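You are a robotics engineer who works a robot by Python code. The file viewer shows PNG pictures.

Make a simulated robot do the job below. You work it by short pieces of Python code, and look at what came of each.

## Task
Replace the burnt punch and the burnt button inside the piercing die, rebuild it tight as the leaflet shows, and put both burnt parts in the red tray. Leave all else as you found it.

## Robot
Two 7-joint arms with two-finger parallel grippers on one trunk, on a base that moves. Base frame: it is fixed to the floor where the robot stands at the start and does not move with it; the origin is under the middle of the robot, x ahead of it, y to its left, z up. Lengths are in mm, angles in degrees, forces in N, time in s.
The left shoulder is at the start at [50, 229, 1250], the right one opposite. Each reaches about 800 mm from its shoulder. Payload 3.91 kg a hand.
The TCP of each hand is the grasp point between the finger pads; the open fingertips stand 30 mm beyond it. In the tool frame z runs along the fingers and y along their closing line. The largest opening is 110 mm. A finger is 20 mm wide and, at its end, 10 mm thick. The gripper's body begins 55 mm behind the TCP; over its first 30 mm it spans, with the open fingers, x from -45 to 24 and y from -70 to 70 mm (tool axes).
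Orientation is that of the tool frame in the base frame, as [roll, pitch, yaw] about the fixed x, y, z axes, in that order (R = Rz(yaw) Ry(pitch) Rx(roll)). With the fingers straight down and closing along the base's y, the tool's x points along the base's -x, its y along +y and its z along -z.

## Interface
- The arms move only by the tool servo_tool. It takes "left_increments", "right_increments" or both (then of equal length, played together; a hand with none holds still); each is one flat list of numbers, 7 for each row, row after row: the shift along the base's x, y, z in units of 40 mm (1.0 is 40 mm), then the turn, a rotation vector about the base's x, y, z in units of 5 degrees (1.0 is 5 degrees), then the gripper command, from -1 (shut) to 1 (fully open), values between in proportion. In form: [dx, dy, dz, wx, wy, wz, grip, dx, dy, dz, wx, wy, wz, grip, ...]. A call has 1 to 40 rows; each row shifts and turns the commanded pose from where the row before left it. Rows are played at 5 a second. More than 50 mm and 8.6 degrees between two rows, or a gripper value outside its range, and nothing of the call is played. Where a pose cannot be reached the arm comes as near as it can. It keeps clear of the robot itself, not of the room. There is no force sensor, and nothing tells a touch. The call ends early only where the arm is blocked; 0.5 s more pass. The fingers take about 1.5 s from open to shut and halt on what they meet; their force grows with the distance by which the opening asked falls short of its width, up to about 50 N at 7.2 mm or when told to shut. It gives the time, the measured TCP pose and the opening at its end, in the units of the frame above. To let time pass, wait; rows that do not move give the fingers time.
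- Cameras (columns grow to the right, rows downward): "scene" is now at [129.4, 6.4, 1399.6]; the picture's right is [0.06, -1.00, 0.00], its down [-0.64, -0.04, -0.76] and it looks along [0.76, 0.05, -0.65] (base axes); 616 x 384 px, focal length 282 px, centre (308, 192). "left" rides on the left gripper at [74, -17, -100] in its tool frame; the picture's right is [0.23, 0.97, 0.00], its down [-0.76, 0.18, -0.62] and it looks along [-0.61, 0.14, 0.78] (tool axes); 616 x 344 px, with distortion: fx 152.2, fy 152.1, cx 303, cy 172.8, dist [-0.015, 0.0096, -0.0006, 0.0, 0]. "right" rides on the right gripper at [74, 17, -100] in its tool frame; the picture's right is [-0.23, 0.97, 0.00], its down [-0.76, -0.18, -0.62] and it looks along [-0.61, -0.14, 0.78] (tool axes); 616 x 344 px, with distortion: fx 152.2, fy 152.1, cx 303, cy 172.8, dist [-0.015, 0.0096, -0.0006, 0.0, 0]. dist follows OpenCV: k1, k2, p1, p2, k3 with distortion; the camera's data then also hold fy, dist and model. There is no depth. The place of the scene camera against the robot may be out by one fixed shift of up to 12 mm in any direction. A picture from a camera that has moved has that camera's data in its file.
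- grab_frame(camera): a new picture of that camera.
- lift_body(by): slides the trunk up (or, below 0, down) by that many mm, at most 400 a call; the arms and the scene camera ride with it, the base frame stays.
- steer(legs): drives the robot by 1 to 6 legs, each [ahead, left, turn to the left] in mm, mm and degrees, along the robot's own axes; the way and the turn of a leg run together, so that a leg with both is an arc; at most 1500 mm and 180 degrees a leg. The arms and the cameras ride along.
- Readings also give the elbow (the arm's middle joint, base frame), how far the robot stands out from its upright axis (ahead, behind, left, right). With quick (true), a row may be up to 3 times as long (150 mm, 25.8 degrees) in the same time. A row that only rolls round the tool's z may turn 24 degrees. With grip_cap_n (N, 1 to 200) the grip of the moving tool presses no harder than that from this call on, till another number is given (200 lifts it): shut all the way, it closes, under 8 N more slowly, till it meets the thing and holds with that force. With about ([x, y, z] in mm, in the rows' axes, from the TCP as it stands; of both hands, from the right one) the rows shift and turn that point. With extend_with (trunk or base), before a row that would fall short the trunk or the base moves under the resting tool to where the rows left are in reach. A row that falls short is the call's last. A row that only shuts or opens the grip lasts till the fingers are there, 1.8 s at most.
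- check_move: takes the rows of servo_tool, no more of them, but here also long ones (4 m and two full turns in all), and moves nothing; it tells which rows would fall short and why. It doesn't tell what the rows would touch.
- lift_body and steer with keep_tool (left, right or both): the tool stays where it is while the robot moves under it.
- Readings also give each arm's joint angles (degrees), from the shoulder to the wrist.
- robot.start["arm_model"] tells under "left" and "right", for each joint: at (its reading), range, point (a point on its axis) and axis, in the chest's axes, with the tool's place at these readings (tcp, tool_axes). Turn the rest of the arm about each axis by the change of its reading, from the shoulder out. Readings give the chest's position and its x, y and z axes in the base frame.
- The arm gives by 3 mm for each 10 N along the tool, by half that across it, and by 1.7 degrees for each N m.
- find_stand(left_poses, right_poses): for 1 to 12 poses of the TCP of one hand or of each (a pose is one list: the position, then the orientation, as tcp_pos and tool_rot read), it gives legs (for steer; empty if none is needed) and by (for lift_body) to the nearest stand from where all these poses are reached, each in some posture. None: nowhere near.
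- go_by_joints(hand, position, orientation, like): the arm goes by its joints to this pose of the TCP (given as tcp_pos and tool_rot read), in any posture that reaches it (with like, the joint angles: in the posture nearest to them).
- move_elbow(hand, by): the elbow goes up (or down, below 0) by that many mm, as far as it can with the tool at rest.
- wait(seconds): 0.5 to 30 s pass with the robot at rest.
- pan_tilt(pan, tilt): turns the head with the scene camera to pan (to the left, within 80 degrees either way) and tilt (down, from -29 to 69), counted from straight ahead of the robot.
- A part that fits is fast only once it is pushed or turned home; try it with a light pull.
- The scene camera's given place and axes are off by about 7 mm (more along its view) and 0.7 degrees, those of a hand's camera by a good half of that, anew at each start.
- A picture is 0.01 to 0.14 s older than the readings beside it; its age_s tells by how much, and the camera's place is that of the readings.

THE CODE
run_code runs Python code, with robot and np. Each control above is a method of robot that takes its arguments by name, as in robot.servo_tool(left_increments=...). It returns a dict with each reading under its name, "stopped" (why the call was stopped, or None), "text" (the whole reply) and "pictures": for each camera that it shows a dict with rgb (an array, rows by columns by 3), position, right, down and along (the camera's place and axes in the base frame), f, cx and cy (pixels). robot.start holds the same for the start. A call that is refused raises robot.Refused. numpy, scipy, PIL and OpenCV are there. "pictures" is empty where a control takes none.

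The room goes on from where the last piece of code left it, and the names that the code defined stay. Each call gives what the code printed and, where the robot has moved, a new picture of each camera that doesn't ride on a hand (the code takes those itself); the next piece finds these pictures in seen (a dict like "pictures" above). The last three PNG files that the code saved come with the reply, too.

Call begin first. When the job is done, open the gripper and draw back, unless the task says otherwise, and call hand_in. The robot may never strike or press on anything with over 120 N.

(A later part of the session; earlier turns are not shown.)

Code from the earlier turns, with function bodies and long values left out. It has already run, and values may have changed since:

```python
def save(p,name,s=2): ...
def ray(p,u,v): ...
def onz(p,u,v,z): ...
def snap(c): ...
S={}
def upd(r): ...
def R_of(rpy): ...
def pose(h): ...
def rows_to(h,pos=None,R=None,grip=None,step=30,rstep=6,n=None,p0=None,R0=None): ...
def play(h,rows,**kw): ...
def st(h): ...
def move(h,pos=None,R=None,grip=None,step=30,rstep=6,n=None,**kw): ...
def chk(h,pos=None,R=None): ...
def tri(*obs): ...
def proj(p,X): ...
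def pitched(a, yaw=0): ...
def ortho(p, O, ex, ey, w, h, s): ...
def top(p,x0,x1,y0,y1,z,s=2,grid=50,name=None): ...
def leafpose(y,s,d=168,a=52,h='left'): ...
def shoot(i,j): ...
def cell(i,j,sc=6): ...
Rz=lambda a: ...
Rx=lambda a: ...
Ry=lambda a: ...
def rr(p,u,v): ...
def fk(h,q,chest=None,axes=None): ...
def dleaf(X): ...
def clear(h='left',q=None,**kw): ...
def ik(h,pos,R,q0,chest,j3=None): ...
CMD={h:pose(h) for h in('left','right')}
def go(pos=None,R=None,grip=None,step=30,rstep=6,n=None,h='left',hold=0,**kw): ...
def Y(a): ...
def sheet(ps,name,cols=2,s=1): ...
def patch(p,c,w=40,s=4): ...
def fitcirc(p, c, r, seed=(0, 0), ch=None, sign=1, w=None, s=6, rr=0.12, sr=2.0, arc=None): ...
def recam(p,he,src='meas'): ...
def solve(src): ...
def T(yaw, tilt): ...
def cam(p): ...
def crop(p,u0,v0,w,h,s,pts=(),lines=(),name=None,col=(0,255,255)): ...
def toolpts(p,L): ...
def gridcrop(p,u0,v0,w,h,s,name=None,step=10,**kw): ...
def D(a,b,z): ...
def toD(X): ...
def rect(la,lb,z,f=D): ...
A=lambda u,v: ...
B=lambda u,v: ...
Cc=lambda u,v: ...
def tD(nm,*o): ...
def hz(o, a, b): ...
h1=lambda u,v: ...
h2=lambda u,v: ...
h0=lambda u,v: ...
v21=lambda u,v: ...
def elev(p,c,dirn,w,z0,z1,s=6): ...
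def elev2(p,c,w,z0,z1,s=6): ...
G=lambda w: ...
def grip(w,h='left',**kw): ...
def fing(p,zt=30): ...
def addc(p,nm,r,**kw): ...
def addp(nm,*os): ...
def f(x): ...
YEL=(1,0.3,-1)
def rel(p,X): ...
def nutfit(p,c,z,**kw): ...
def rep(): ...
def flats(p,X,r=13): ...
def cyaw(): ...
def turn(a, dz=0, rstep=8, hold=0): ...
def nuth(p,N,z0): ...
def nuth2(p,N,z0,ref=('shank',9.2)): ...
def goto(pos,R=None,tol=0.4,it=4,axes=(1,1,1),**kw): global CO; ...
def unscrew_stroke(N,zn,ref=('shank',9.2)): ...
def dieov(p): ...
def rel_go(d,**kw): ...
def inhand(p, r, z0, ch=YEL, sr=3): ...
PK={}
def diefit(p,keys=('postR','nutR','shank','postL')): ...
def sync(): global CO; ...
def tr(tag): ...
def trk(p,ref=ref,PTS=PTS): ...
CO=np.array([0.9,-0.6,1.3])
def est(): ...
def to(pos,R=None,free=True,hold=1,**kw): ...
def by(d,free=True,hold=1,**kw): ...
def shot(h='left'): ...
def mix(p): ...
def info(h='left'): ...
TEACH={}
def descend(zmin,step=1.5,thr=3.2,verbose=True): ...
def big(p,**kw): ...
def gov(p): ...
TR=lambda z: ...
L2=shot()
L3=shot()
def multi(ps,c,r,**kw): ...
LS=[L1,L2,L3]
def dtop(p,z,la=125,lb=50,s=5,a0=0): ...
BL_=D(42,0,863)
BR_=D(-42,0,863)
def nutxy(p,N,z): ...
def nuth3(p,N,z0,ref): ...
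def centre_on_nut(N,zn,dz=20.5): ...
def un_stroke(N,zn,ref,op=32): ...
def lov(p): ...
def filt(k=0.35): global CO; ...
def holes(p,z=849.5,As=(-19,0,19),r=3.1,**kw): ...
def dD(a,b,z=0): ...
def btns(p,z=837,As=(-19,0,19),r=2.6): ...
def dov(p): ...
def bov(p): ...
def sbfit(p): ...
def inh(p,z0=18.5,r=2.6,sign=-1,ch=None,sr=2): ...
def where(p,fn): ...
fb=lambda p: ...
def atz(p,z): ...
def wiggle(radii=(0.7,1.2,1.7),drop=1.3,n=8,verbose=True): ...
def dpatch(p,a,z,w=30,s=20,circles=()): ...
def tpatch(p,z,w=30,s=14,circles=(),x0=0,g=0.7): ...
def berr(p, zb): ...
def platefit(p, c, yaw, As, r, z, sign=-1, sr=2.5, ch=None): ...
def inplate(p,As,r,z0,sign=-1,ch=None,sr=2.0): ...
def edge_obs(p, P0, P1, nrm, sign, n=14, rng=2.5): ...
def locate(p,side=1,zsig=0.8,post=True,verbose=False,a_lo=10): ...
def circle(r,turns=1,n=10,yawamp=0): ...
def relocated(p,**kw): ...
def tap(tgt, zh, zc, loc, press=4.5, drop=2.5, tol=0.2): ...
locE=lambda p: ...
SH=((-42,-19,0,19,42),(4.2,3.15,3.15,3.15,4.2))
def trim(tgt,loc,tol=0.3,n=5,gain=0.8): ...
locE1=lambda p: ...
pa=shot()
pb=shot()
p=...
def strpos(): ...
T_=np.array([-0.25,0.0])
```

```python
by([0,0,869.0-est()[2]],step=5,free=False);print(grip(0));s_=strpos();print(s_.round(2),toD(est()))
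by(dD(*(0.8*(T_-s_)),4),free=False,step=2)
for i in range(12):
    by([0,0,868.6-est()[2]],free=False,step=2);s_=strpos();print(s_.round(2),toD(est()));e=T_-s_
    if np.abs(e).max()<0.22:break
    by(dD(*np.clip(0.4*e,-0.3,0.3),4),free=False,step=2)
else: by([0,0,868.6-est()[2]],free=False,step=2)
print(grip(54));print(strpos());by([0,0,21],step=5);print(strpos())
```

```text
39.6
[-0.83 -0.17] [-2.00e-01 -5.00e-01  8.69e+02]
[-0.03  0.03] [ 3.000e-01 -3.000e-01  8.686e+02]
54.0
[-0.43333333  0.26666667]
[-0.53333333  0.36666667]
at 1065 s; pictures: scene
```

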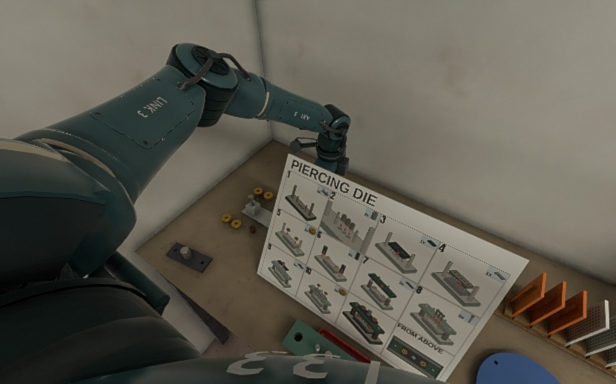

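```python
def pick_nut(key,zt=815.3):
    c=PK[key];to([c[0],c[1],900],Y(279));grip(38);to([c[0],c[1],860],Y(279),step=10)
    p=shot();X,R,q=nutfit(p,c,zt,sr=4);fl=flats(p,X)[0];print('nut',X.round(1),round(R,1),round(q,1),'flats',round(fl))
    ya=279+((fl-279+15)%30-15)
    go([X[0],X[1],zt+20.5]-CO,Y(ya),step=5,hold=1)
    p=shot();X,R,q=nutfit(p,c,zt);d=X-est();d[2]=0;print(d.round(1))
    if np.abs(d).max()>0.6: by(d*0.8,free=False)
    print('gap',grip(0));by([0,0,10],step=3,free=False);by([0,0,30],step=10)
    p=shot();ih=inh(p,20.5,13,1,YEL);print('in hand',ih);return ih[0],p
to([*est()[:2],968],Y(279),step=15);to([735,180,970],Y(279));to([580,182,945],Y(279))
ih,p0=pick_nut('nBR')
to([580,182,945],Y(279));to([735,180,970],Y(279));to(D(42,0,970),Y(279))
r=upd(robot.move_elbow(hand='left',by=30));filt();filt()
to(D(42,0,940),Y(279),step=10);to(D(42,0,920),Y(279),step=8);info()
pa=shot();print(locate(pa,post=False,verbose=True,a_lo=30))
sheet([lov(p0),lov(pa)],'a.png',2)
```

```text
nut [579.6 182.5 815.3] 12.6 6.5 flats 16
[0.  1.2 0. ]
gap 22.8
in hand (array([ 0.04, -0.05, 20.5 ]), np.float64(12.31), np.float64(5.2))
est [770.6  60.3 919.9] meas-est [ 0.2  0.3 -0.3] [ 0.  -0.1  0.3] gap 22.8 J [  88.   38. -125.   61.  -72.   58.  118.] {'fore': 108, 'wrist': 115, 'cam': 124, 'elb_y': 125} chz 1280.4 t 1085.3
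42 rms 0.115 [ 0.09  0.56  0.97 -0.    0.01 -0.15]
(array([4.270e+01, 3.000e-01, 9.208e+02]), -0.15)
at 1085 s; pictures: scene, a.png
```

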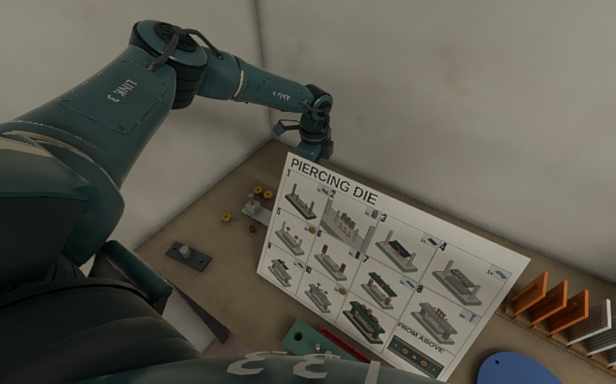

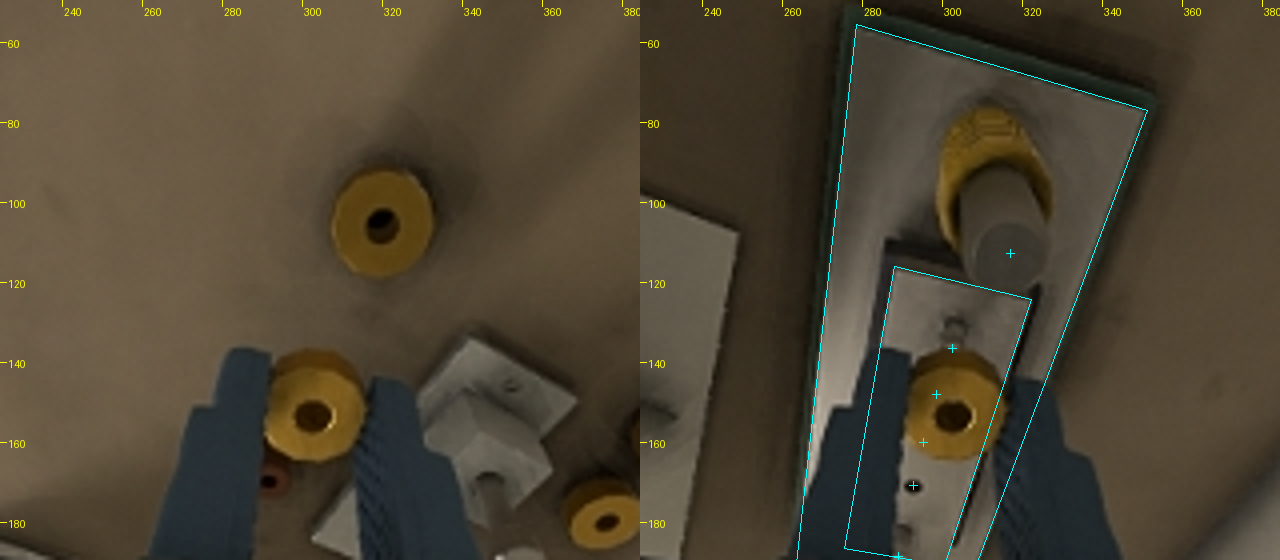

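```python
locL=lambda p:locate(p,post=False,a_lo=45)[0]
by(dD(-0.8,-0.3,902-est()[2]),free=False,step=4);trim((41.8,-0.05),locL,0.4,3)
print(descend(884,step=1.5,thr=2.4));p=shot();print(locL(p),inh(p,20.5,13,1,YEL));info()
sheet([lov(atz(p,p['meas'][0][2]))],'a.png',1)
```

```text
trim 2 [4.230e+01 4.000e-01 9.029e+02]
[(900.5, 901.4), (899.0, 899.5), (897.5, 897.9), (896.0, 897.4), (894.5, 895.4), (893.0, 893.6), (891.5, 891.9), (890.0, 891.2), (888.5, 890.7), (887.0, 890.7)]
(np.float64(890.7), np.float64(3.7))
[ 4.15e+01 -1.00e-01  8.90e+02] (array([ 0.41, -0.09, 20.5 ]), np.float64(12.14), np.float64(5.2))
est [770.8  60.4 887. ] meas-est [-0.4  0.2  3.7] [-0.   0.   0.3] gap 22.8 J [  84.   35. -124.   56.  -71.   56.  116.] {'fore': 83, 'wrist': 114, 'cam': 135, 'elb_y': 115} chz 1280.1 t 1093.7
at 1094 s; pictures: scene, a.png
```

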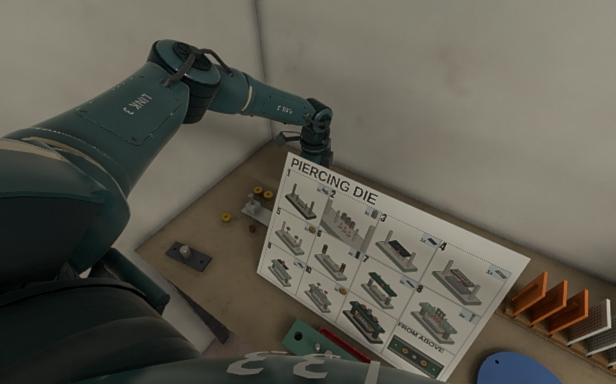

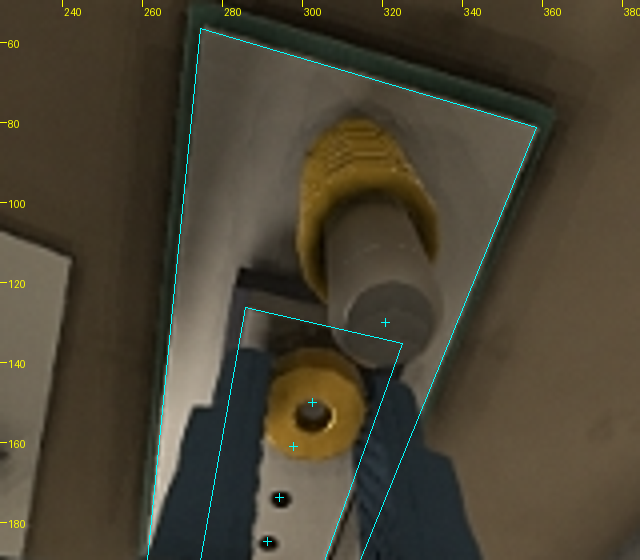

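```python
def on_stroke(N,zn,ref,op=32,first=False,a1=60,load=1.0):
    d=None
    if not first:
        by([0,0,1.5]);turn(300,rstep=14,hold=1);filt()
        d=centre_on_nut(N,zn);grip(0)
        if load: by([0,0,-load],free=False,hold=0)
    g_=S['left_finger_gap']
    e=turn(a1,dz=-1.0*(cyaw()-a1)/240,rstep=10,hold=1);g2=S['left_finger_gap']
    grip(op);filt()
    p=shot();m=nuth3(p,N,zn-1,ref);print(d,g_,g2,e,m,'flats',round(flats(p,nutxy(p,N,m[0])[0])[0]),S['t'])
    return p
by([0,0,1.2],free=False)
ps=[on_stroke(BL_,869.3,'hC',first=True)]
for zn in (868.4,867.5): ps.append(on_stroke(BL_,zn,'hC'))
sheet([gridcrop(cam(p),265,115,80,70,5,pts=[BL_],step=20) for p in ps],'a.png',3)
```

```text
None 22.8 22.8 (array([-0.4,  0.1,  2.2]), array([-0.11, -0.19,  0.  ])) (865.9, 0.2, array([ 1.1, -0.2])) flats 1 1099.6
[ 0.3 -0.5 -1.7] 24.4 24.4 (array([ 1.2, -0.3,  1.2]), array([ 0.18,  0.19, -0.5 ])) (865.6, 0.5, array([0. , 0.2])) flats 9 1111.9
[-0.6 -0.2 -0.7] 24.4 24.4 (array([-0.4,  0.2,  2.8]), array([ 0.15, -0.04,  0.1 ])) (864.7, 0.5, array([0.2, 0.2])) flats 9 1124.0
at 1124 s; pictures: scene, a.png
```

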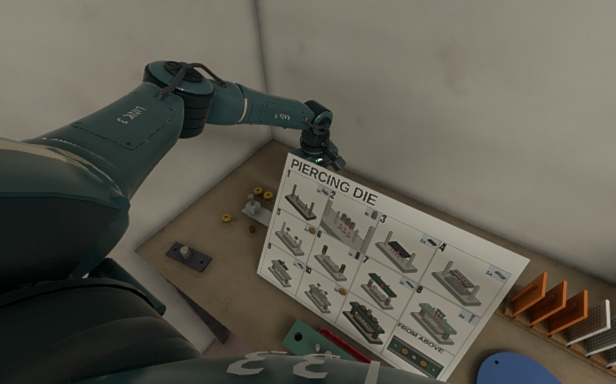

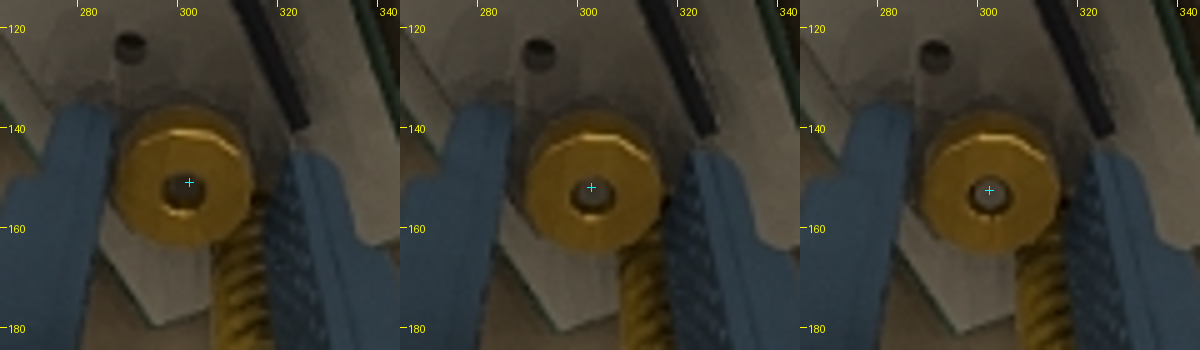

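```python
def tight_stroke(N,zn,ref,op=32,stepdeg=20,lagmax=1.2,a1=60):
    by([0,0,1.5]);turn(300,rstep=14,hold=1);filt()
    p=shot();X,q=nutxy(p,N,zn);fl=flats(p,X)[0];ya=300-((300-fl)%30)
    if ya<280: ya+=30
    turn(ya,hold=1);filt()
    d=centre_on_nut(N,zn);g_=grip(0);tr=[];a=ya
    while a-stepdeg>=a1-8:
        a-=stepdeg;e,w=turn(a,dz=-stepdeg/240,rstep=7,hold=1);tr.append((round(a),float(w[2]),S['left_finger_gap']))
        if w[2]>lagmax:break
    print('flats',round(fl),d,g_,tr)
    return tr
tr_=tight_stroke(BL_,865.8,'hC')
if tr_[-1][1]<=1.2:
    grip(32);turn(60,hold=1);filt();p=shot();print(nuth3(p,BL_,864,'hC'),flats(p,nutxy(p,BL_,864)[0])[0])
else: p=shot()
sheet([lov(p)],'a.png',1)
```

```text
flats 5 [-0.2  1.2 -1.8] 23.0 [(285, 0.01, 23.0), (265, -0.19, 23.0), (245, 0.01, 23.0), (225, -0.09, 23.0), (205, -0.29, 23.0), (185, -0.09, 23.0), (165, -0.19, 23.0), (145, -0.49, 23.0), (125, 0.01, 23.0), (105, 0.01, 23.0), (85, 0.01, 23.0), (65, -0.49, 23.0)]
(864.1, 0.1, array([0.2, 0.4])) 8.605401598128363
at 1142 s; pictures: scene, a.png
```

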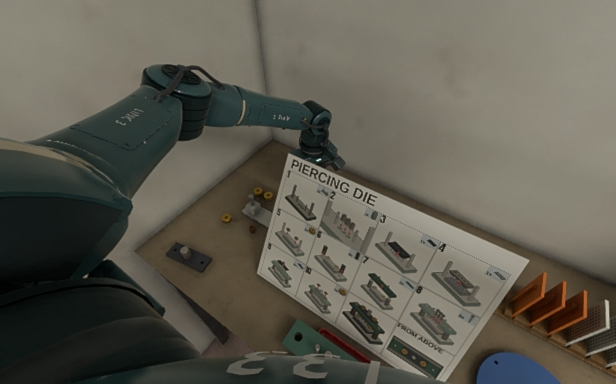

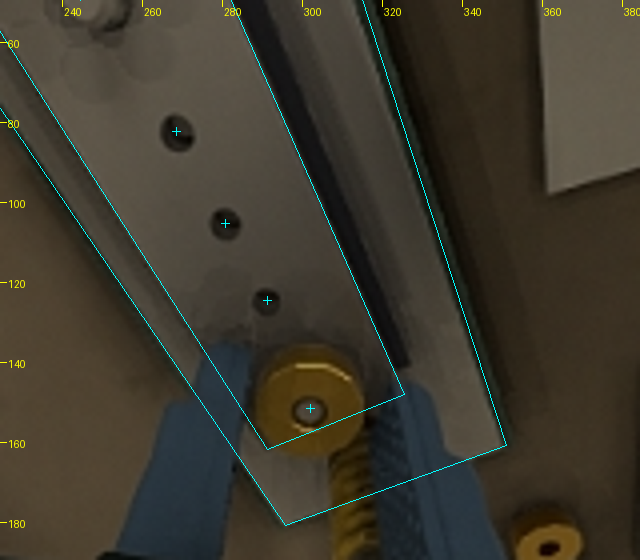

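```python
tr_=tight_stroke(BL_,864.6,'hC',stepdeg=15)
if tr_[-1][1]<=1.2:
    grip(32);turn(60,hold=1);filt();p=shot();print(nuth3(p,BL_,864,'hC'),flats(p,nutxy(p,BL_,864)[0])[0])
else: p=shot()
sheet([lov(p)],'a.png',1)
```

```text
flats 12 [-0.1 -1.  -2.9] 23.2 [(267, 0.14, 23.2), (252, 0.24, 23.2), (237, 0.14, 23.2), (222, -0.06, 23.2), (207, -0.06, 23.2), (192, 0.24, 23.2), (177, -0.26, 23.2), (162, -0.26, 23.2), (147, 0.04, 23.2), (132, -0.06, 23.2), (117, -0.06, 23.2), (102, -0.06, 23.2), (87, 0.14, 23.2), (72, -0.16, 23.2), (57, -0.06, 23.2)]
(862.8, 0.4, array([-0.3,  0.7])) 18.683744469778272
at 1164 s; pictures: scene, a.png
```

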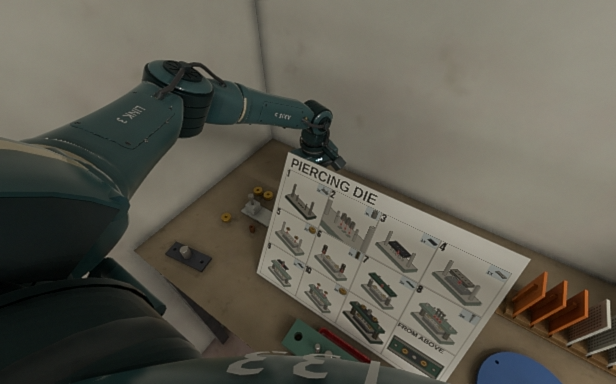

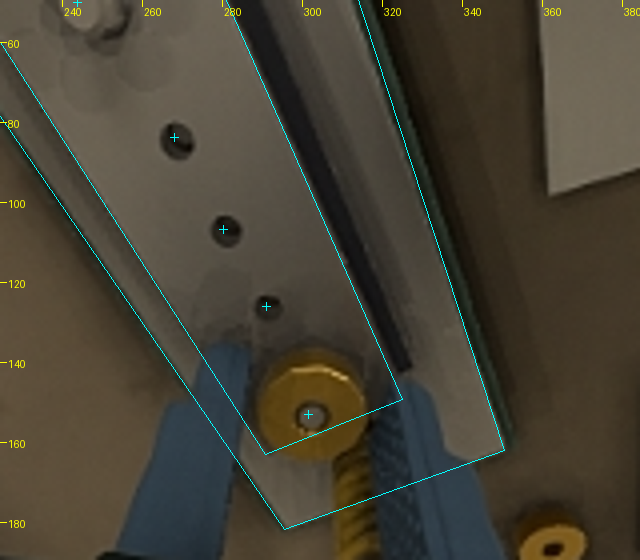

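```python
tr_=tight_stroke(BL_,863.6,'hC',stepdeg=12)
if tr_[-1][1]<=1.2:
    grip(32);turn(60,hold=1);filt();p=shot();print(nuth3(p,BL_,864,'hC'),flats(p,nutxy(p,BL_,864)[0])[0])
else: p=shot()
sheet([lov(p)],'a.png',1)
```

```text
flats 20 [ 1.1 -0.9 -3. ] 23.9 [(278, -0.14, 22.7), (266, 0.06, 22.7), (254, -0.14, 22.7), (242, 0.16, 22.7), (230, -0.04, 22.7), (218, -0.14, 22.7), (206, -0.04, 22.7), (194, 0.06, 22.7), (182, -0.04, 22.7), (170, -0.24, 22.7), (158, 0.16, 22.7), (146, 0.06, 22.7), (134, -0.14, 22.7), (122, -0.04, 22.7), (110, -0.04, 22.7), (98, 0.26, 22.7), (86, 0.16, 22.7), (74, 0.26, 22.7), (62, 0.06, 22.7)]
(862.2, 0.1, array([-0. ,  0.2])) 8.19107977354884
at 1185 s; pictures: scene, a.png
```

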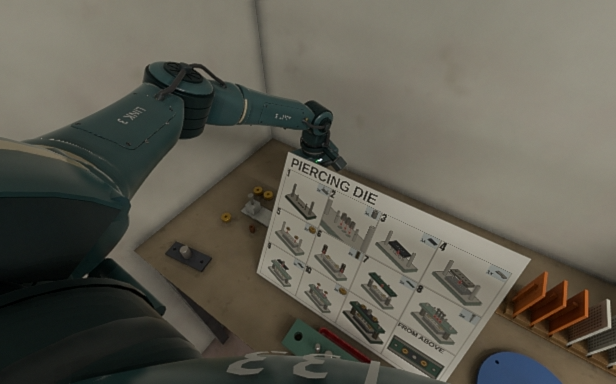

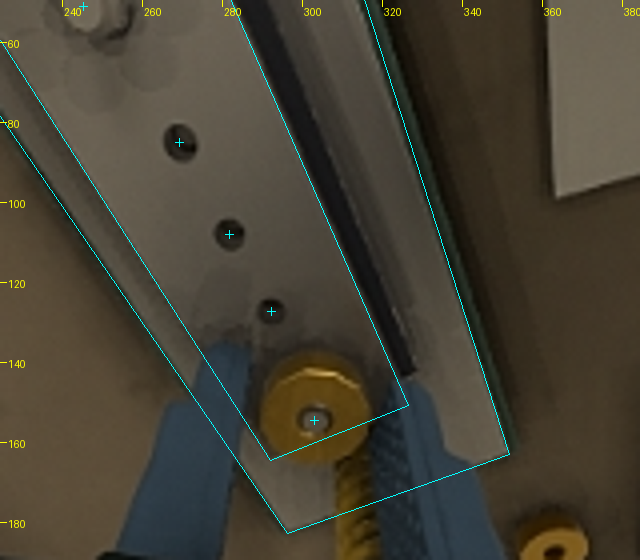

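```python
tr_=tight_stroke(BL_,863.0,'hC',stepdeg=12)
if tr_[-1][1]<=1.2:
    grip(32);turn(60,hold=1);filt();p=shot();print(nuth3(p,BL_,863,'hC'),flats(p,nutxy(p,BL_,863)[0])[0])
else: p=shot()
sheet([lov(p)],'a.png',1)
```

```text
flats 7 [-0.1  0.7 -2. ] 24.6 [(295, -0.07, 24.6), (283, 0.03, 24.6), (271, -0.07, 24.6), (259, 0.03, 24.6), (247, 0.22, 24.6), (235, 0.33, 24.6), (223, 0.23, 24.6), (211, 0.43, 24.6), (199, -0.08, 23.5), (187, 0.42, 23.0), (175, 0.42, 23.0), (163, 0.22, 23.0), (151, 0.82, 23.0), (139, 0.62, 23.0), (127, 1.12, 22.9), (115, 1.12, 22.9), (103, 1.12, 23.0), (91, 1.32, 23.0)]
at 1205 s; pictures: scene, a.png
```

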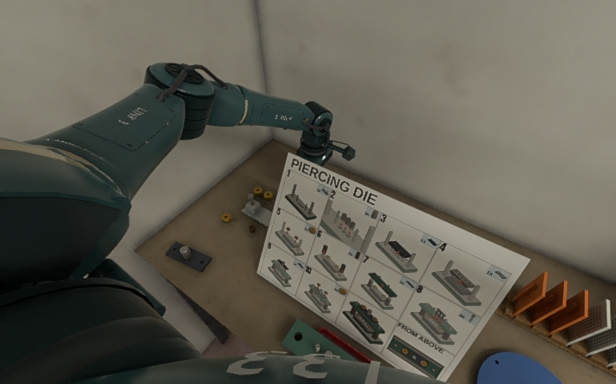

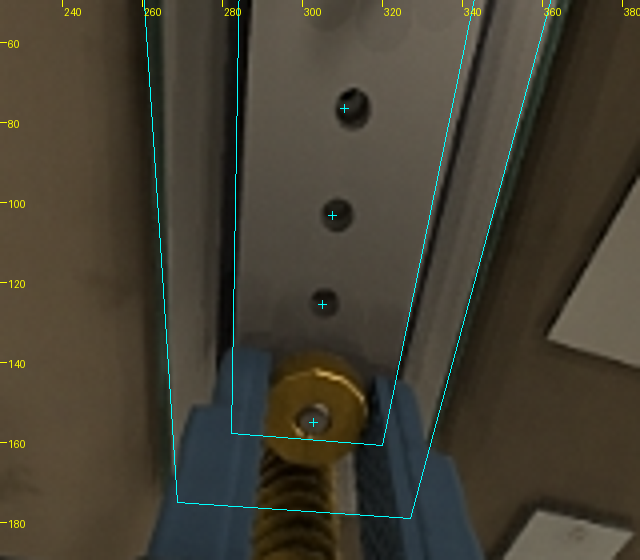

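```python
def nutang(p,N,zn):
    q=dict(p);q['est']=(p['est'][0],p['meas'][1]);X,_=nutxy(q,N,zn);f=flats(q,X);return round(f[0],1),f[1][12]
print('gripped',nutang(p,BL_,863))
turn(93,hold=1);grip(32);pa=shot();print('open',nutang(pa,BL_,863),nuth3(pa,BL_,863,'hC'));info()
print(grip(0));tr=[]
for a in (87,81,75,69,63):
    e,w=turn(a,rstep=6,hold=1);tr.append((a,float(w[2]),S['left_finger_gap']))
    if w[2]>1.9:break
print(tr);turn(cyaw()+1.5,hold=1);grip(32);pb=shot();print('open',nutang(pb,BL_,863),nuth3(pb,BL_,863,'hC'));info()
sheet([gridcrop(cam(p),275,130,55,45,10,step=20) for p in (pa,pb)],'a.png',2)
```

```text
gripped (np.float64(1.0), np.float64(0.03))
open (np.float64(27.7), np.float64(0.14)) (862.0, 0.5, array([ 0. , -0.2]))
est [770.7  59.5 882.5] meas-est [-0.1 -0.7  1.2] [ 0.1 -0.1 -0. ] gap 32.1 J [  77.   37. -110.   55.  -82.   61.  -69.] {'fore': 77, 'wrist': 117, 'cam': 156, 'elb_y': 121} chz 1282.3 t 1206.8
23.3
[(87, 1.3, 23.8), (81, 1.0, 24.4), (75, 1.0, 24.5), (69, 0.3, 24.6), (63, 0.1, 24.4)]
open (np.float64(28.1), np.float64(0.15)) (861.6, 0.3, array([ 0.5, -0. ]))
est [770.7  59.5 882.5] meas-est [0.6 0.8 1. ] [-0.2 -0.1 -0.3] gap 32.2 J [  77.   37. -110.   55.  -82.   61.  -98.] {'fore': 76, 'wrist': 115, 'cam': 121, 'elb_y': 121} chz 1283.5 t 1211.5
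at 1212 s; pictures: scene, a.png
```

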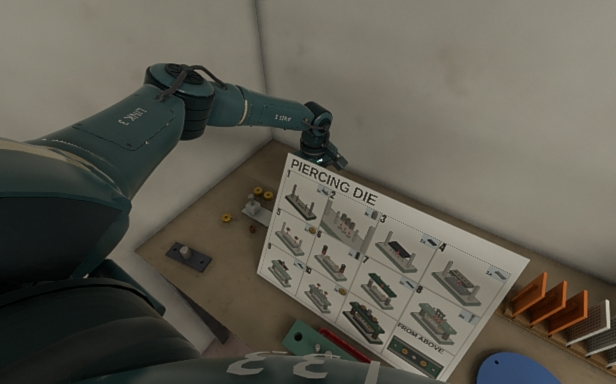

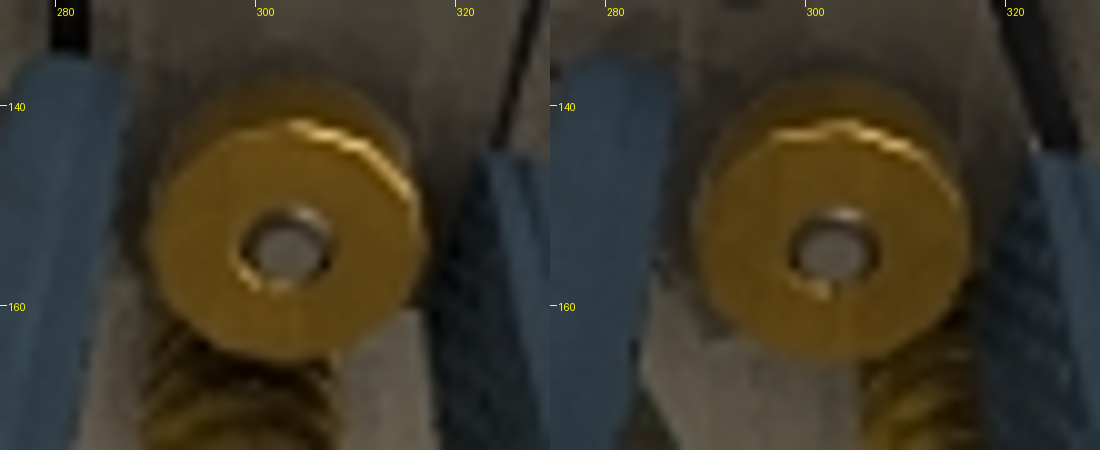

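```python
by([0,0,20],step=5);to([*est()[:2],968],None,step=15);turn(279,rstep=16);to([735,180,970],Y(279));to([580,215,945],Y(279))
ih,p0=pick_nut('nBL')
to([580,200,945],Y(279));to([735,180,970],Y(279));to(D(-42,0,970),Y(279))
r=upd(robot.move_elbow(hand='left',by=30));filt();filt()
to(D(-42,0,940),Y(279),step=10);to(D(-42,0,903),Y(279),step=8);info()
def locR(p):
    h_=np.array(holes(p));return np.r_[toD(p['est'][0])[:2]-h_[:,:2].mean(0),p['est'][0][2]]
pa=shot();print(locate(pa,post=False,verbose=True,a_lo=-20),locR(pa),holes(relocated(pa,post=False,a_lo=-20)))
sheet([lov(p0),lov(pa)],'a.png',2)
```

```text
nut [579.1 219.4 815.3] 12.5 6.3 flats 16
[-0.5 -0.6  0. ]
gap 23.0
in hand (array([-0.36,  0.03, 20.5 ]), np.float64(12.38), np.float64(4.6))
est [783.8 -22.1 903.1] meas-est [0.2 1.3 0.1] [ 0.1  0.  -0.2] gap 23.0 J [  87.   27. -126.   58.  -71.   57.  125.] {'fore': 102, 'wrist': 130, 'cam': 115, 'elb_y': 76} chz 1279.2 t 1236.3
21 rms 0.16 [ 0.38  0.63  0.34 -0.    0.01 -0.03]
(array([-4.080e+01,  7.000e-01,  9.034e+02]), -0.03) [-4.14666667e+01  6.33333333e-01  9.03070000e+02] [[0.7, 0.1, 5.1], [0.7, 0.1, 6.0], [0.6, -0.0, 7.1]]
at 1236 s; pictures: scene, a.png
```

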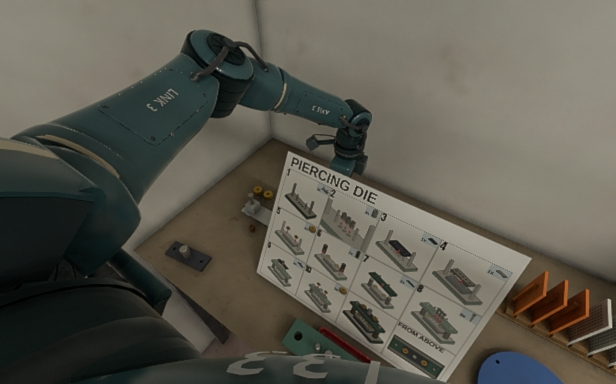

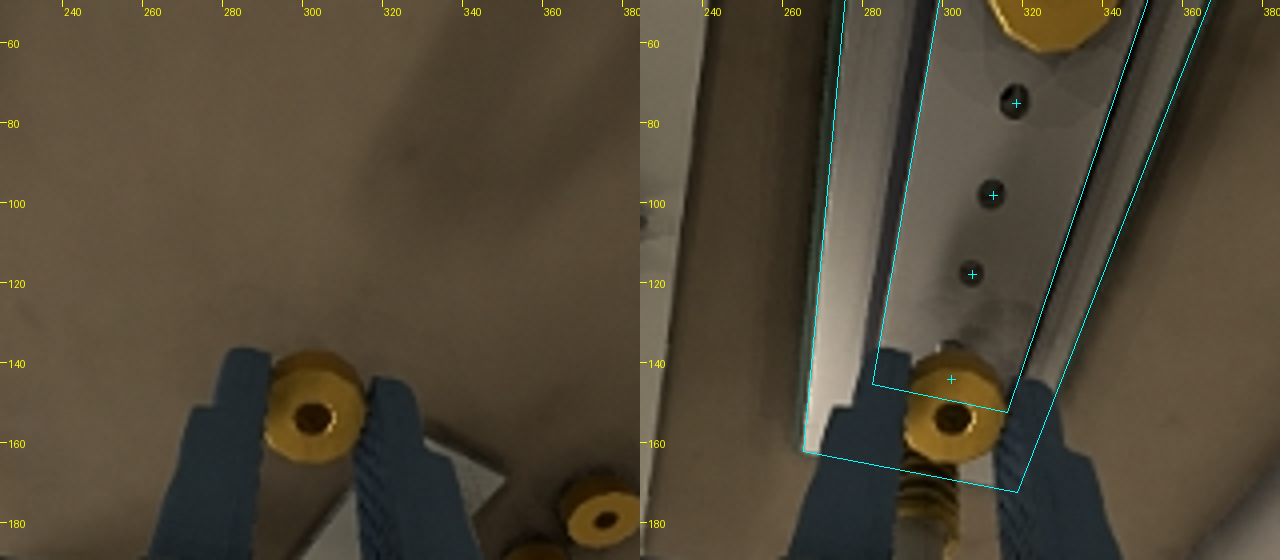

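```python
by(dD(-0.3,-0.6,-1.5),free=False);trim((-41.8,0),locR,0.45,3)
zm,dz=descend(884,step=1.5,thr=2.4);p=shot();print(locR(atz(p,zm)),inh(p,20.5,13,1,YEL));info()
ps=[]
if zm<892.5:
    by([0,0,dz-2.0],free=False)
    ps=[on_stroke(BR_,869.3,'postR',first=True)]
    for zn in (868.0,867.0,866.0): ps.append(on_stroke(BR_,zn,'postR'))
sheet([gridcrop(cam(p),265,115,80,70,4,pts=[BR_],step=20) for p in [p]+ps],'a.png',3)
```

```text
trim 0 [-4.18333333e+01 -3.33333333e-01  9.01570000e+02]
[(900.1, 900.3), (898.6, 898.4), (897.1, 897.5), (895.6, 894.9), (894.1, 893.7), (892.6, 892.6), (891.1, 891.6), (889.6, 888.9), (888.1, 888.9), (886.6, 888.9), (885.1, 888.9)]
[-4.19333333e+01 -1.33333333e-01  8.88900000e+02] (array([-0.3 , -0.09, 20.5 ]), np.float64(12.34), np.float64(5.0))
est [783.2 -22.5 885.1] meas-est [ 0.1 -0.4  3.8] [ 0.2  0.  -0.2] gap 23.0 J [  84.   26. -126.   56.  -71.   56.  124.] {'fore': 91, 'wrist': 130, 'cam': 123, 'elb_y': 69} chz 1278.3 t 1242.7
None 23.0 23.0 (array([-0.7, -0.5,  2.6]), array([ 0.11, -0.06,  0.2 ])) (868.6, 0.2, array([-0.6, -0.9])) flats 8 1248.6
[0.3 0.4 0.6] 24.5 24.5 (array([1.2, 0.8, 2. ]), array([-0.09, -0.  ,  0.1 ])) (867.7, 2.2, array([-2.4, -0.6])) flats 7 1261.0
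[ 0.3 -0.5 -2.2] 24.4 24.4 (array([0.9, 1.4, 0. ]), array([ 0.02, -0.14, -0.3 ])) (865.8, 0.0, array([-1.6,  0. ])) flats 8 1273.1
[-0.9  0.  -1.3] 22.8 22.8 (array([0.6, 0.5, 2. ]), array([-0.14,  0.13, -0.4 ])) (866.1, 2.1, array([-2.5, -0.7])) flats 7 1285.3
at 1285 s; pictures: scene, a.png
```

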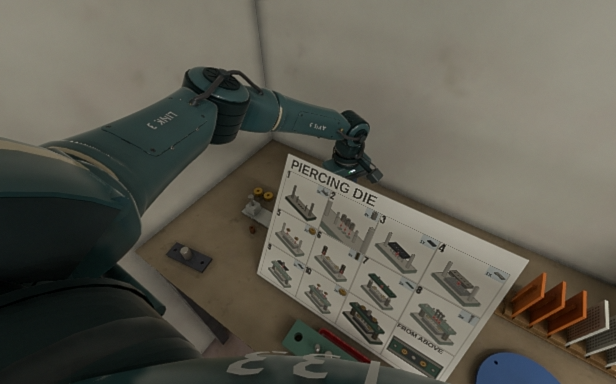

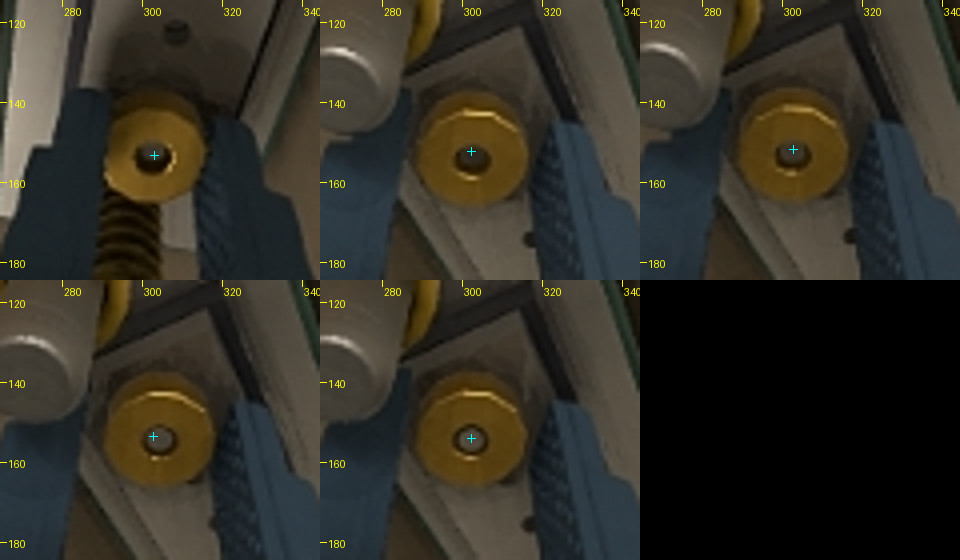

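```python
def tighten(N,zs,op=32,stepdeg=15,lagmax=1.1,tot0=0):
    tot=tot0
    for zn in zs:
        tr=tight_stroke(N,zn,None,op,stepdeg,lagmax);tot+=len(tr)*stepdeg
        mx=max(t[1] for t in tr)
        if tr[-1][1]>0.5: turn(cyaw()+tr[-1][1],hold=1)
        grip(op);print('total',tot,'max lag',mx)
        if mx>lagmax:return True
        if mx>0.75:return None
    return False
print(tighten(BR_,(864.8,863.8,863.0,862.6),tot0=939))
p=shot();sheet([lov(p)],'a.png',1);info()
```

```text
flats 6 [ 0.8  0.1 -2.2] 24.7 [(291, -0.1, 24.7), (276, 0.1, 24.7), (261, 0.4, 24.7), (246, -0.1, 24.7), (231, 0.2, 24.7), (216, -0.2, 24.7), (201, -0.1, 24.7), (186, 0.2, 24.7), (171, -0.2, 24.7), (156, -0.3, 24.7), (141, 0.2, 24.7), (126, 0.1, 24.7), (111, 0.0, 24.7), (96, 0.0, 24.7), (81, 0.1, 24.7), (66, 0.0, 24.7)]
total 1179 max lag 0.4
flats 8 [ 0.2 -0.3 -1.8] 23.0 [(293, -0.11, 22.9), (278, 0.09, 22.9), (263, -0.11, 22.9), (248, -0.22, 22.9), (233, -0.11, 22.9), (218, 0.09, 22.9), (203, -0.11, 22.9), (188, -0.11, 22.9), (173, -0.11, 22.9), (158, -0.02, 22.9), (143, -0.02, 22.9), (128, 0.28, 22.9), (113, -0.12, 22.9), (98, 0.18, 22.9), (83, 0.19, 22.9), (68, 0.28, 22.9), (53, 0.38, 22.9)]
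total 1434 max lag 0.38
flats 17 [-0.  -0.1 -2.8] 23.8 [(272, 0.16, 22.9), (257, 0.46, 22.9), (242, 0.66, 22.9), (227, 0.76, 22.9), (212, 0.56, 22.9), (197, 0.66, 22.9), (182, 0.96, 22.9), (167, 1.16, 23.2)]
total 1554 max lag 1.16
True
est [783.6 -22.9 882.7] meas-est [ 0.8 -1.1  0.6] [0.1 0.1 0.1] gap 32.1 J [  79.   28. -115.   55.  -80.   60.   15.] {'fore': 80, 'wrist': 128, 'cam': 217, 'elb_y': 77} chz 1279.9 t 1345.7
at 1346 s; pictures: scene, a.png
```

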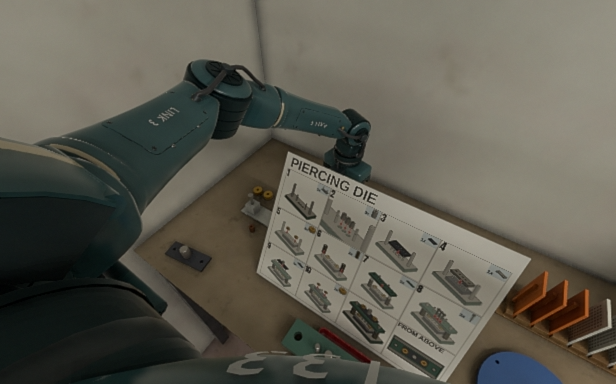

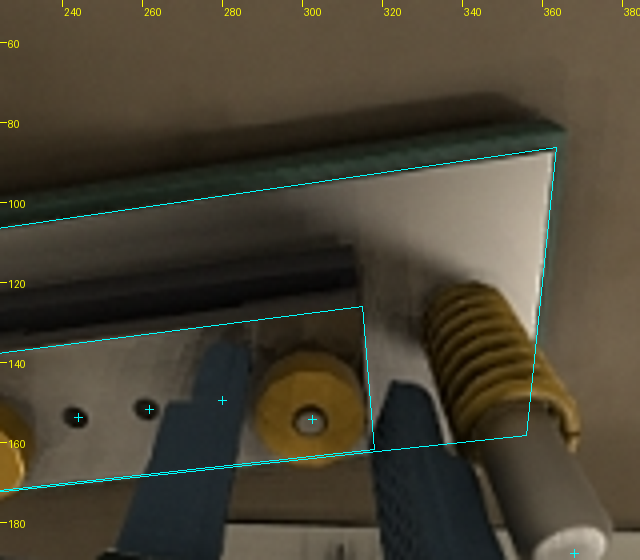

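```python
turn(120,hold=1);by([0,0,20],step=5);to([*est()[:2],960],None,step=15);grip(38)
to(D(0,0,950),Y(99));to(D(0,0,950),Y(99));M1=shot()
turn(189);to(D(0,10,960),Y(189));M2=shot();turn(279);to(D(0,0,950),Y(279));M3=shot()
MS=[M1,M2,M3]
for SS in (LS,MS):
    for a in (-42,42): print('nut',multi(SS,D(a,0,863),13,ch=YEL)[1:3])
    for a in (-19,0,19): print('hole',multi(SS,D(a,0,849),3,sign=-1,rr=.3)[1:3])
    print(holes(relocated(SS[2],post=False)))
sheet([gridcrop(cam(p),205,55,190,120,7,step=20) for p in (L2,M2)],'a.png',1)
```

```text
nut (array([-4.21e+01, -1.00e-01,  8.63e+02]), [0.5, 0.3, 0.7])
nut (array([ 42. ,  -0. , 863.3]), [0.7, 0.2, 0.9])
hole (array([-1.890e+01, -1.000e-01,  8.492e+02]), [0.5, 0.3, 0.8])
hole (array([2.000e-01, 1.000e-01, 8.498e+02]), [0.5, 0.3, 0.8])
hole (array([1.920e+01, 1.000e-01, 8.496e+02]), [0.6, 0.2, 0.8])
[[-0.4, -0.1, 6.8], [-0.4, 0.1, 7.2], [-0.2, 0.1, 6.5]]
nut (array([-4.220e+01, -6.000e-01,  8.628e+02]), [0.1, 0.4, 0.3])
nut (array([ 4.210e+01, -3.000e-01,  8.622e+02]), [0.1, 0.2, 0.1])
hole (array([-1.850e+01, -2.000e-01,  8.493e+02]), [0.2, 0.2, 0.1])
hole (array([ 4.000e-01, -1.000e-01,  8.491e+02]), [0.1, 0.2, 0.2])
hole (array([1.95e+01, 1.00e-01, 8.49e+02]), [0.0, 0.1, 0.1])
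[[-0.3, 0.1, 6.4], [-0.4, 0.2, 7.1], [-0.2, 0.3, 6.2]]
at 1359 s; pictures: scene, a.png
```

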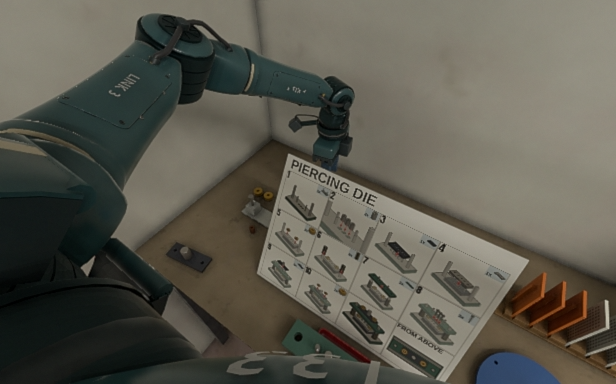

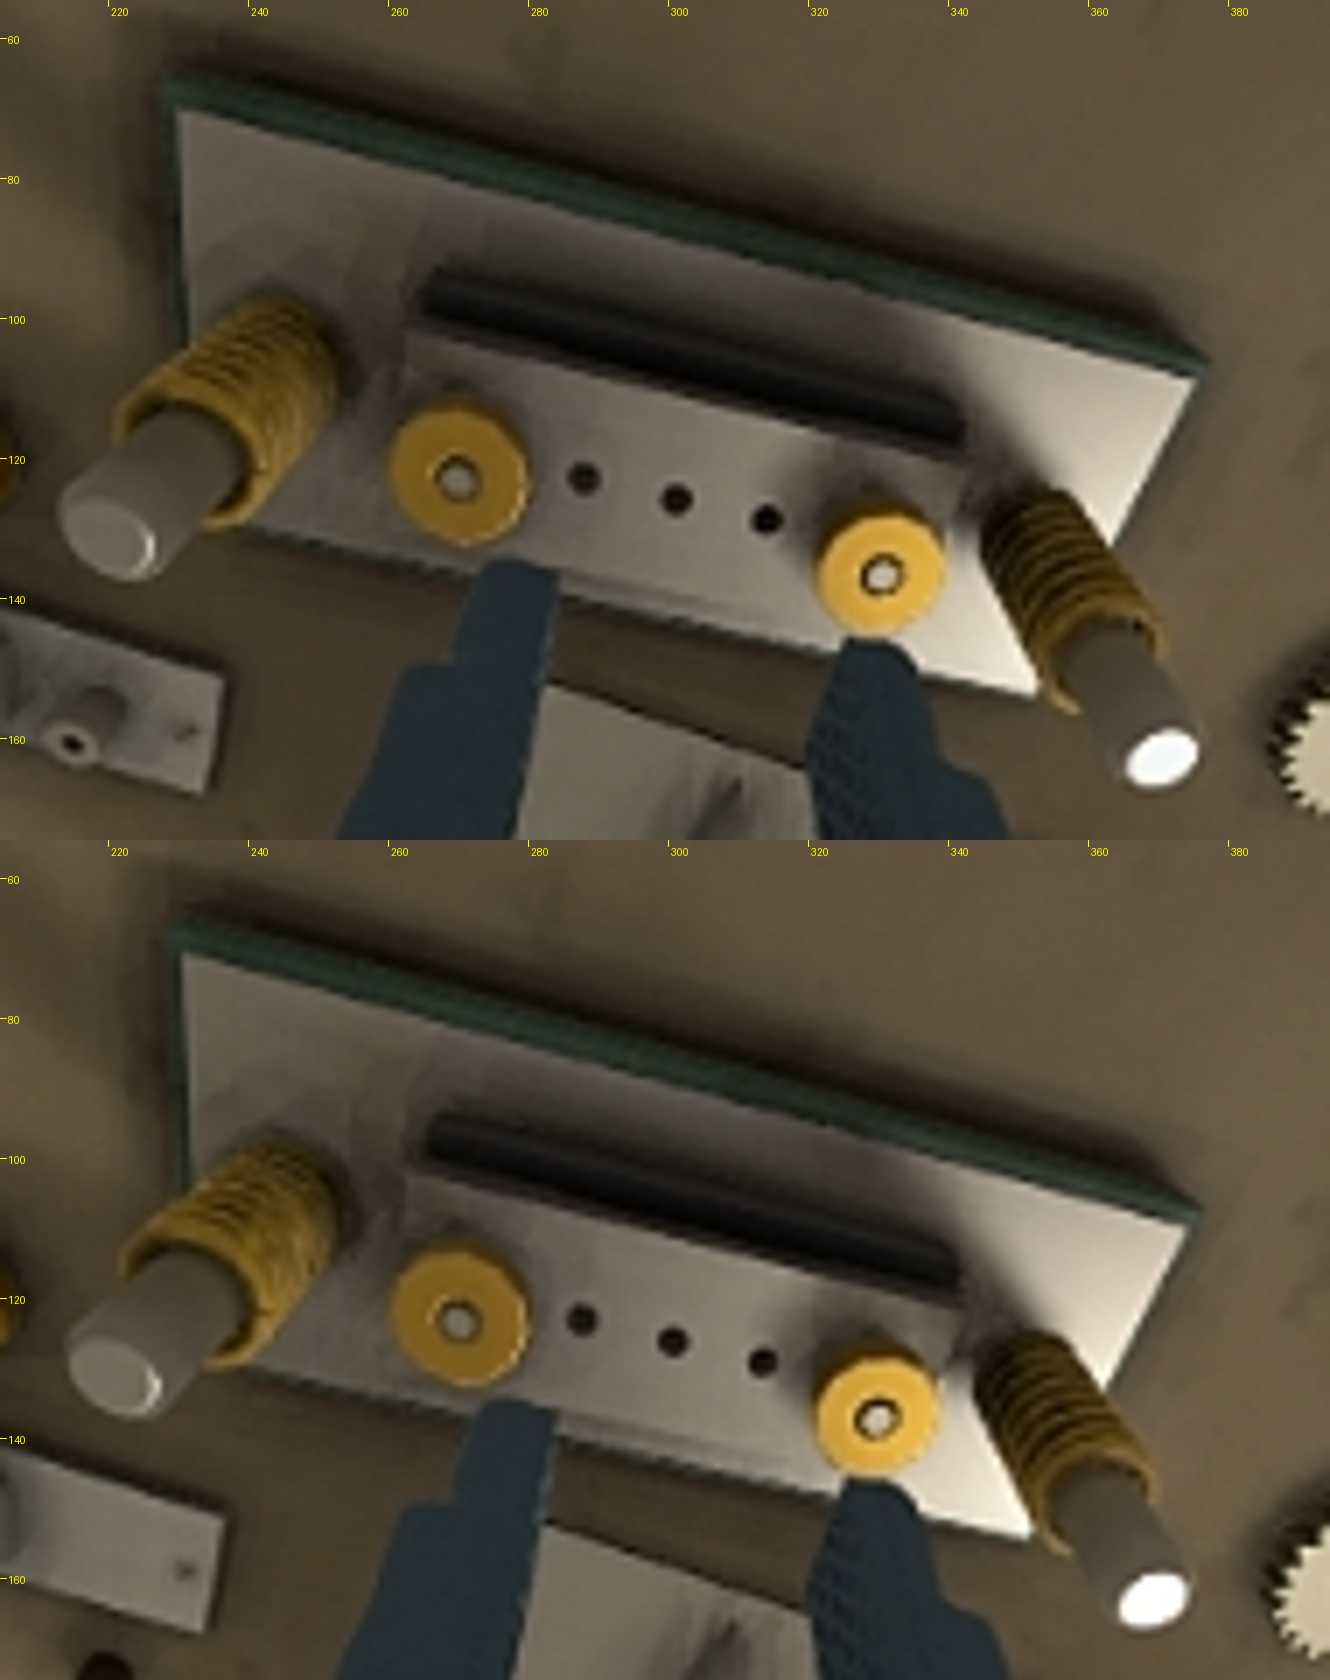

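```python
to([*est()[:2],975],Y(279));turn(99,rstep=16);to([745,185,985],Y(99));to([560,185,970],Y(90));to([470,100,945],Y(90));grip(66);to([450,-80,935],Y(90));to([440.4,-205.5,926],Y(90));info()
def gfit(p,c,z):
    X1,R1,q1=fitcirc(cam(p),[c[0],c[1]-85,z],8.6,ch=(-1,1,0),sign=-1,sr=3)
    return X1.round(1),round(R1,1),round(q1,1)
pa=shot();print(gfit(pa,PK['green'],842),gfit(TEACH['gP70'],PK['green'],842),TEACH['gP70']['est'][0])
to([440.4,-205.5,875],Y(90),step=8);pb=shot();print(gfit(pb,PK['green'],842),gfit(TEACH['gP'],PK['green'],842))
sheet([big(pa),big(pb)],'a.png',2)
```

```text
est [ 440.3 -206.4  925.8] meas-est [-0.3 -1.6 -0.3] [ 0.2 -0.1 -0.1] gap 66.2 J [  66.   28. -109.  131. -125.   83.   19.] {'fore': 174, 'wrist': 158, 'cam': 154, 'elb_y': 78} chz 1282.5 t 1372.9
(array([ 441.2, -290.4,  842. ]), np.float64(8.3), np.float64(3.4)) (array([ 440.5, -290. ,  842. ]), np.float64(8.2), np.float64(3.4)) [ 440.379425 -205.48425   926.332675]
(array([ 439.8, -291.5,  842. ]), np.float64(8.4), np.float64(4.0)) (array([ 440.8, -290.2,  842. ]), np.float64(8.3), np.float64(4.1))
at 1375 s; pictures: scene, a.png
```

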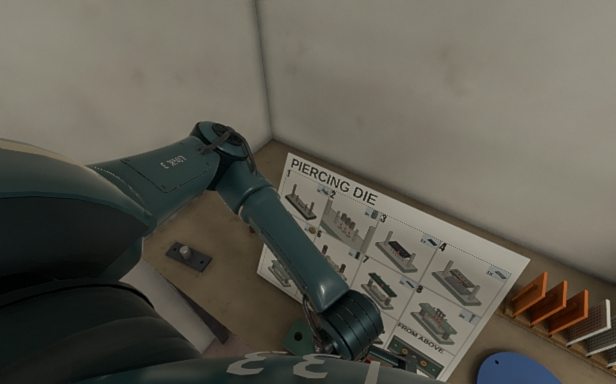

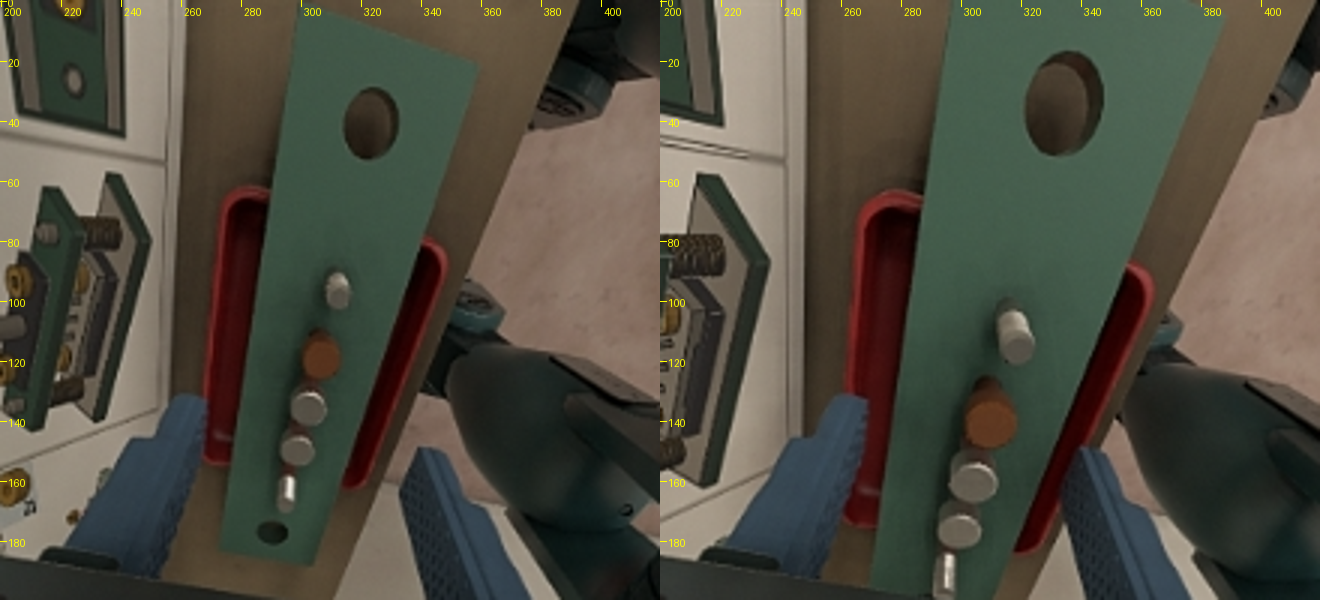

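```python
grip(61);by([-0.9,-1.2,857.6-est()[2]],step=4,free=False)
def ghole(p):
    a,Ra=mix(p);c=a+Ra.apply([85,0,15.5]);X,R,q=fitcirc(cam(p),c,8.4,ch=(-1,1,0),sign=-1,sr=2.5,rr=.06);return rel(p,X).round(2),round(R,1),round(q,1)
p=shot();print(ghole(p),'taught',ghole(TEACH['g38']),ghole(TEACH['g88']),ghole(TEACH['gP']))
print(grip(0));pa=shot();print(ghole(pa))
by([0,0,22],step=1.5,free=False);pb=shot();by([0,0,35],step=6);pc=shot();print(ghole(pc));info()
sheet([big(pa),big(pb),big(pc),big(TEACH['g88'])],'a.png',2)
```

```text
(array([84.79, -1.24, 15.5 ]), np.float64(8.4), np.float64(4.1)) taught (array([ 8.506e+01, -3.000e-02,  1.550e+01]), np.float64(8.5), np.float64(3.0)) (array([ 8.502e+01, -1.000e-02,  1.550e+01]), np.float64(8.4), np.float64(3.5)) (array([84.82, -0.11, 15.5 ]), np.float64(8.4), np.float64(4.0))
53.8
(array([84.67, -0.27, 15.5 ]), np.float64(8.4), np.float64(4.0))
(array([84.64, -0.33, 15.5 ]), np.float64(8.4), np.float64(4.2))
est [ 439.3 -206.7  914.9] meas-est [-0.   0.7  0.5] [-0.   0.2  0. ] gap 53.8 J [  66.   28. -110.  130. -127.   82.   18.] {'fore': 172, 'wrist': 151, 'cam': 147, 'elb_y': 80} chz 1281.5 t 1382.5
at 1383 s; pictures: scene, a.png
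```

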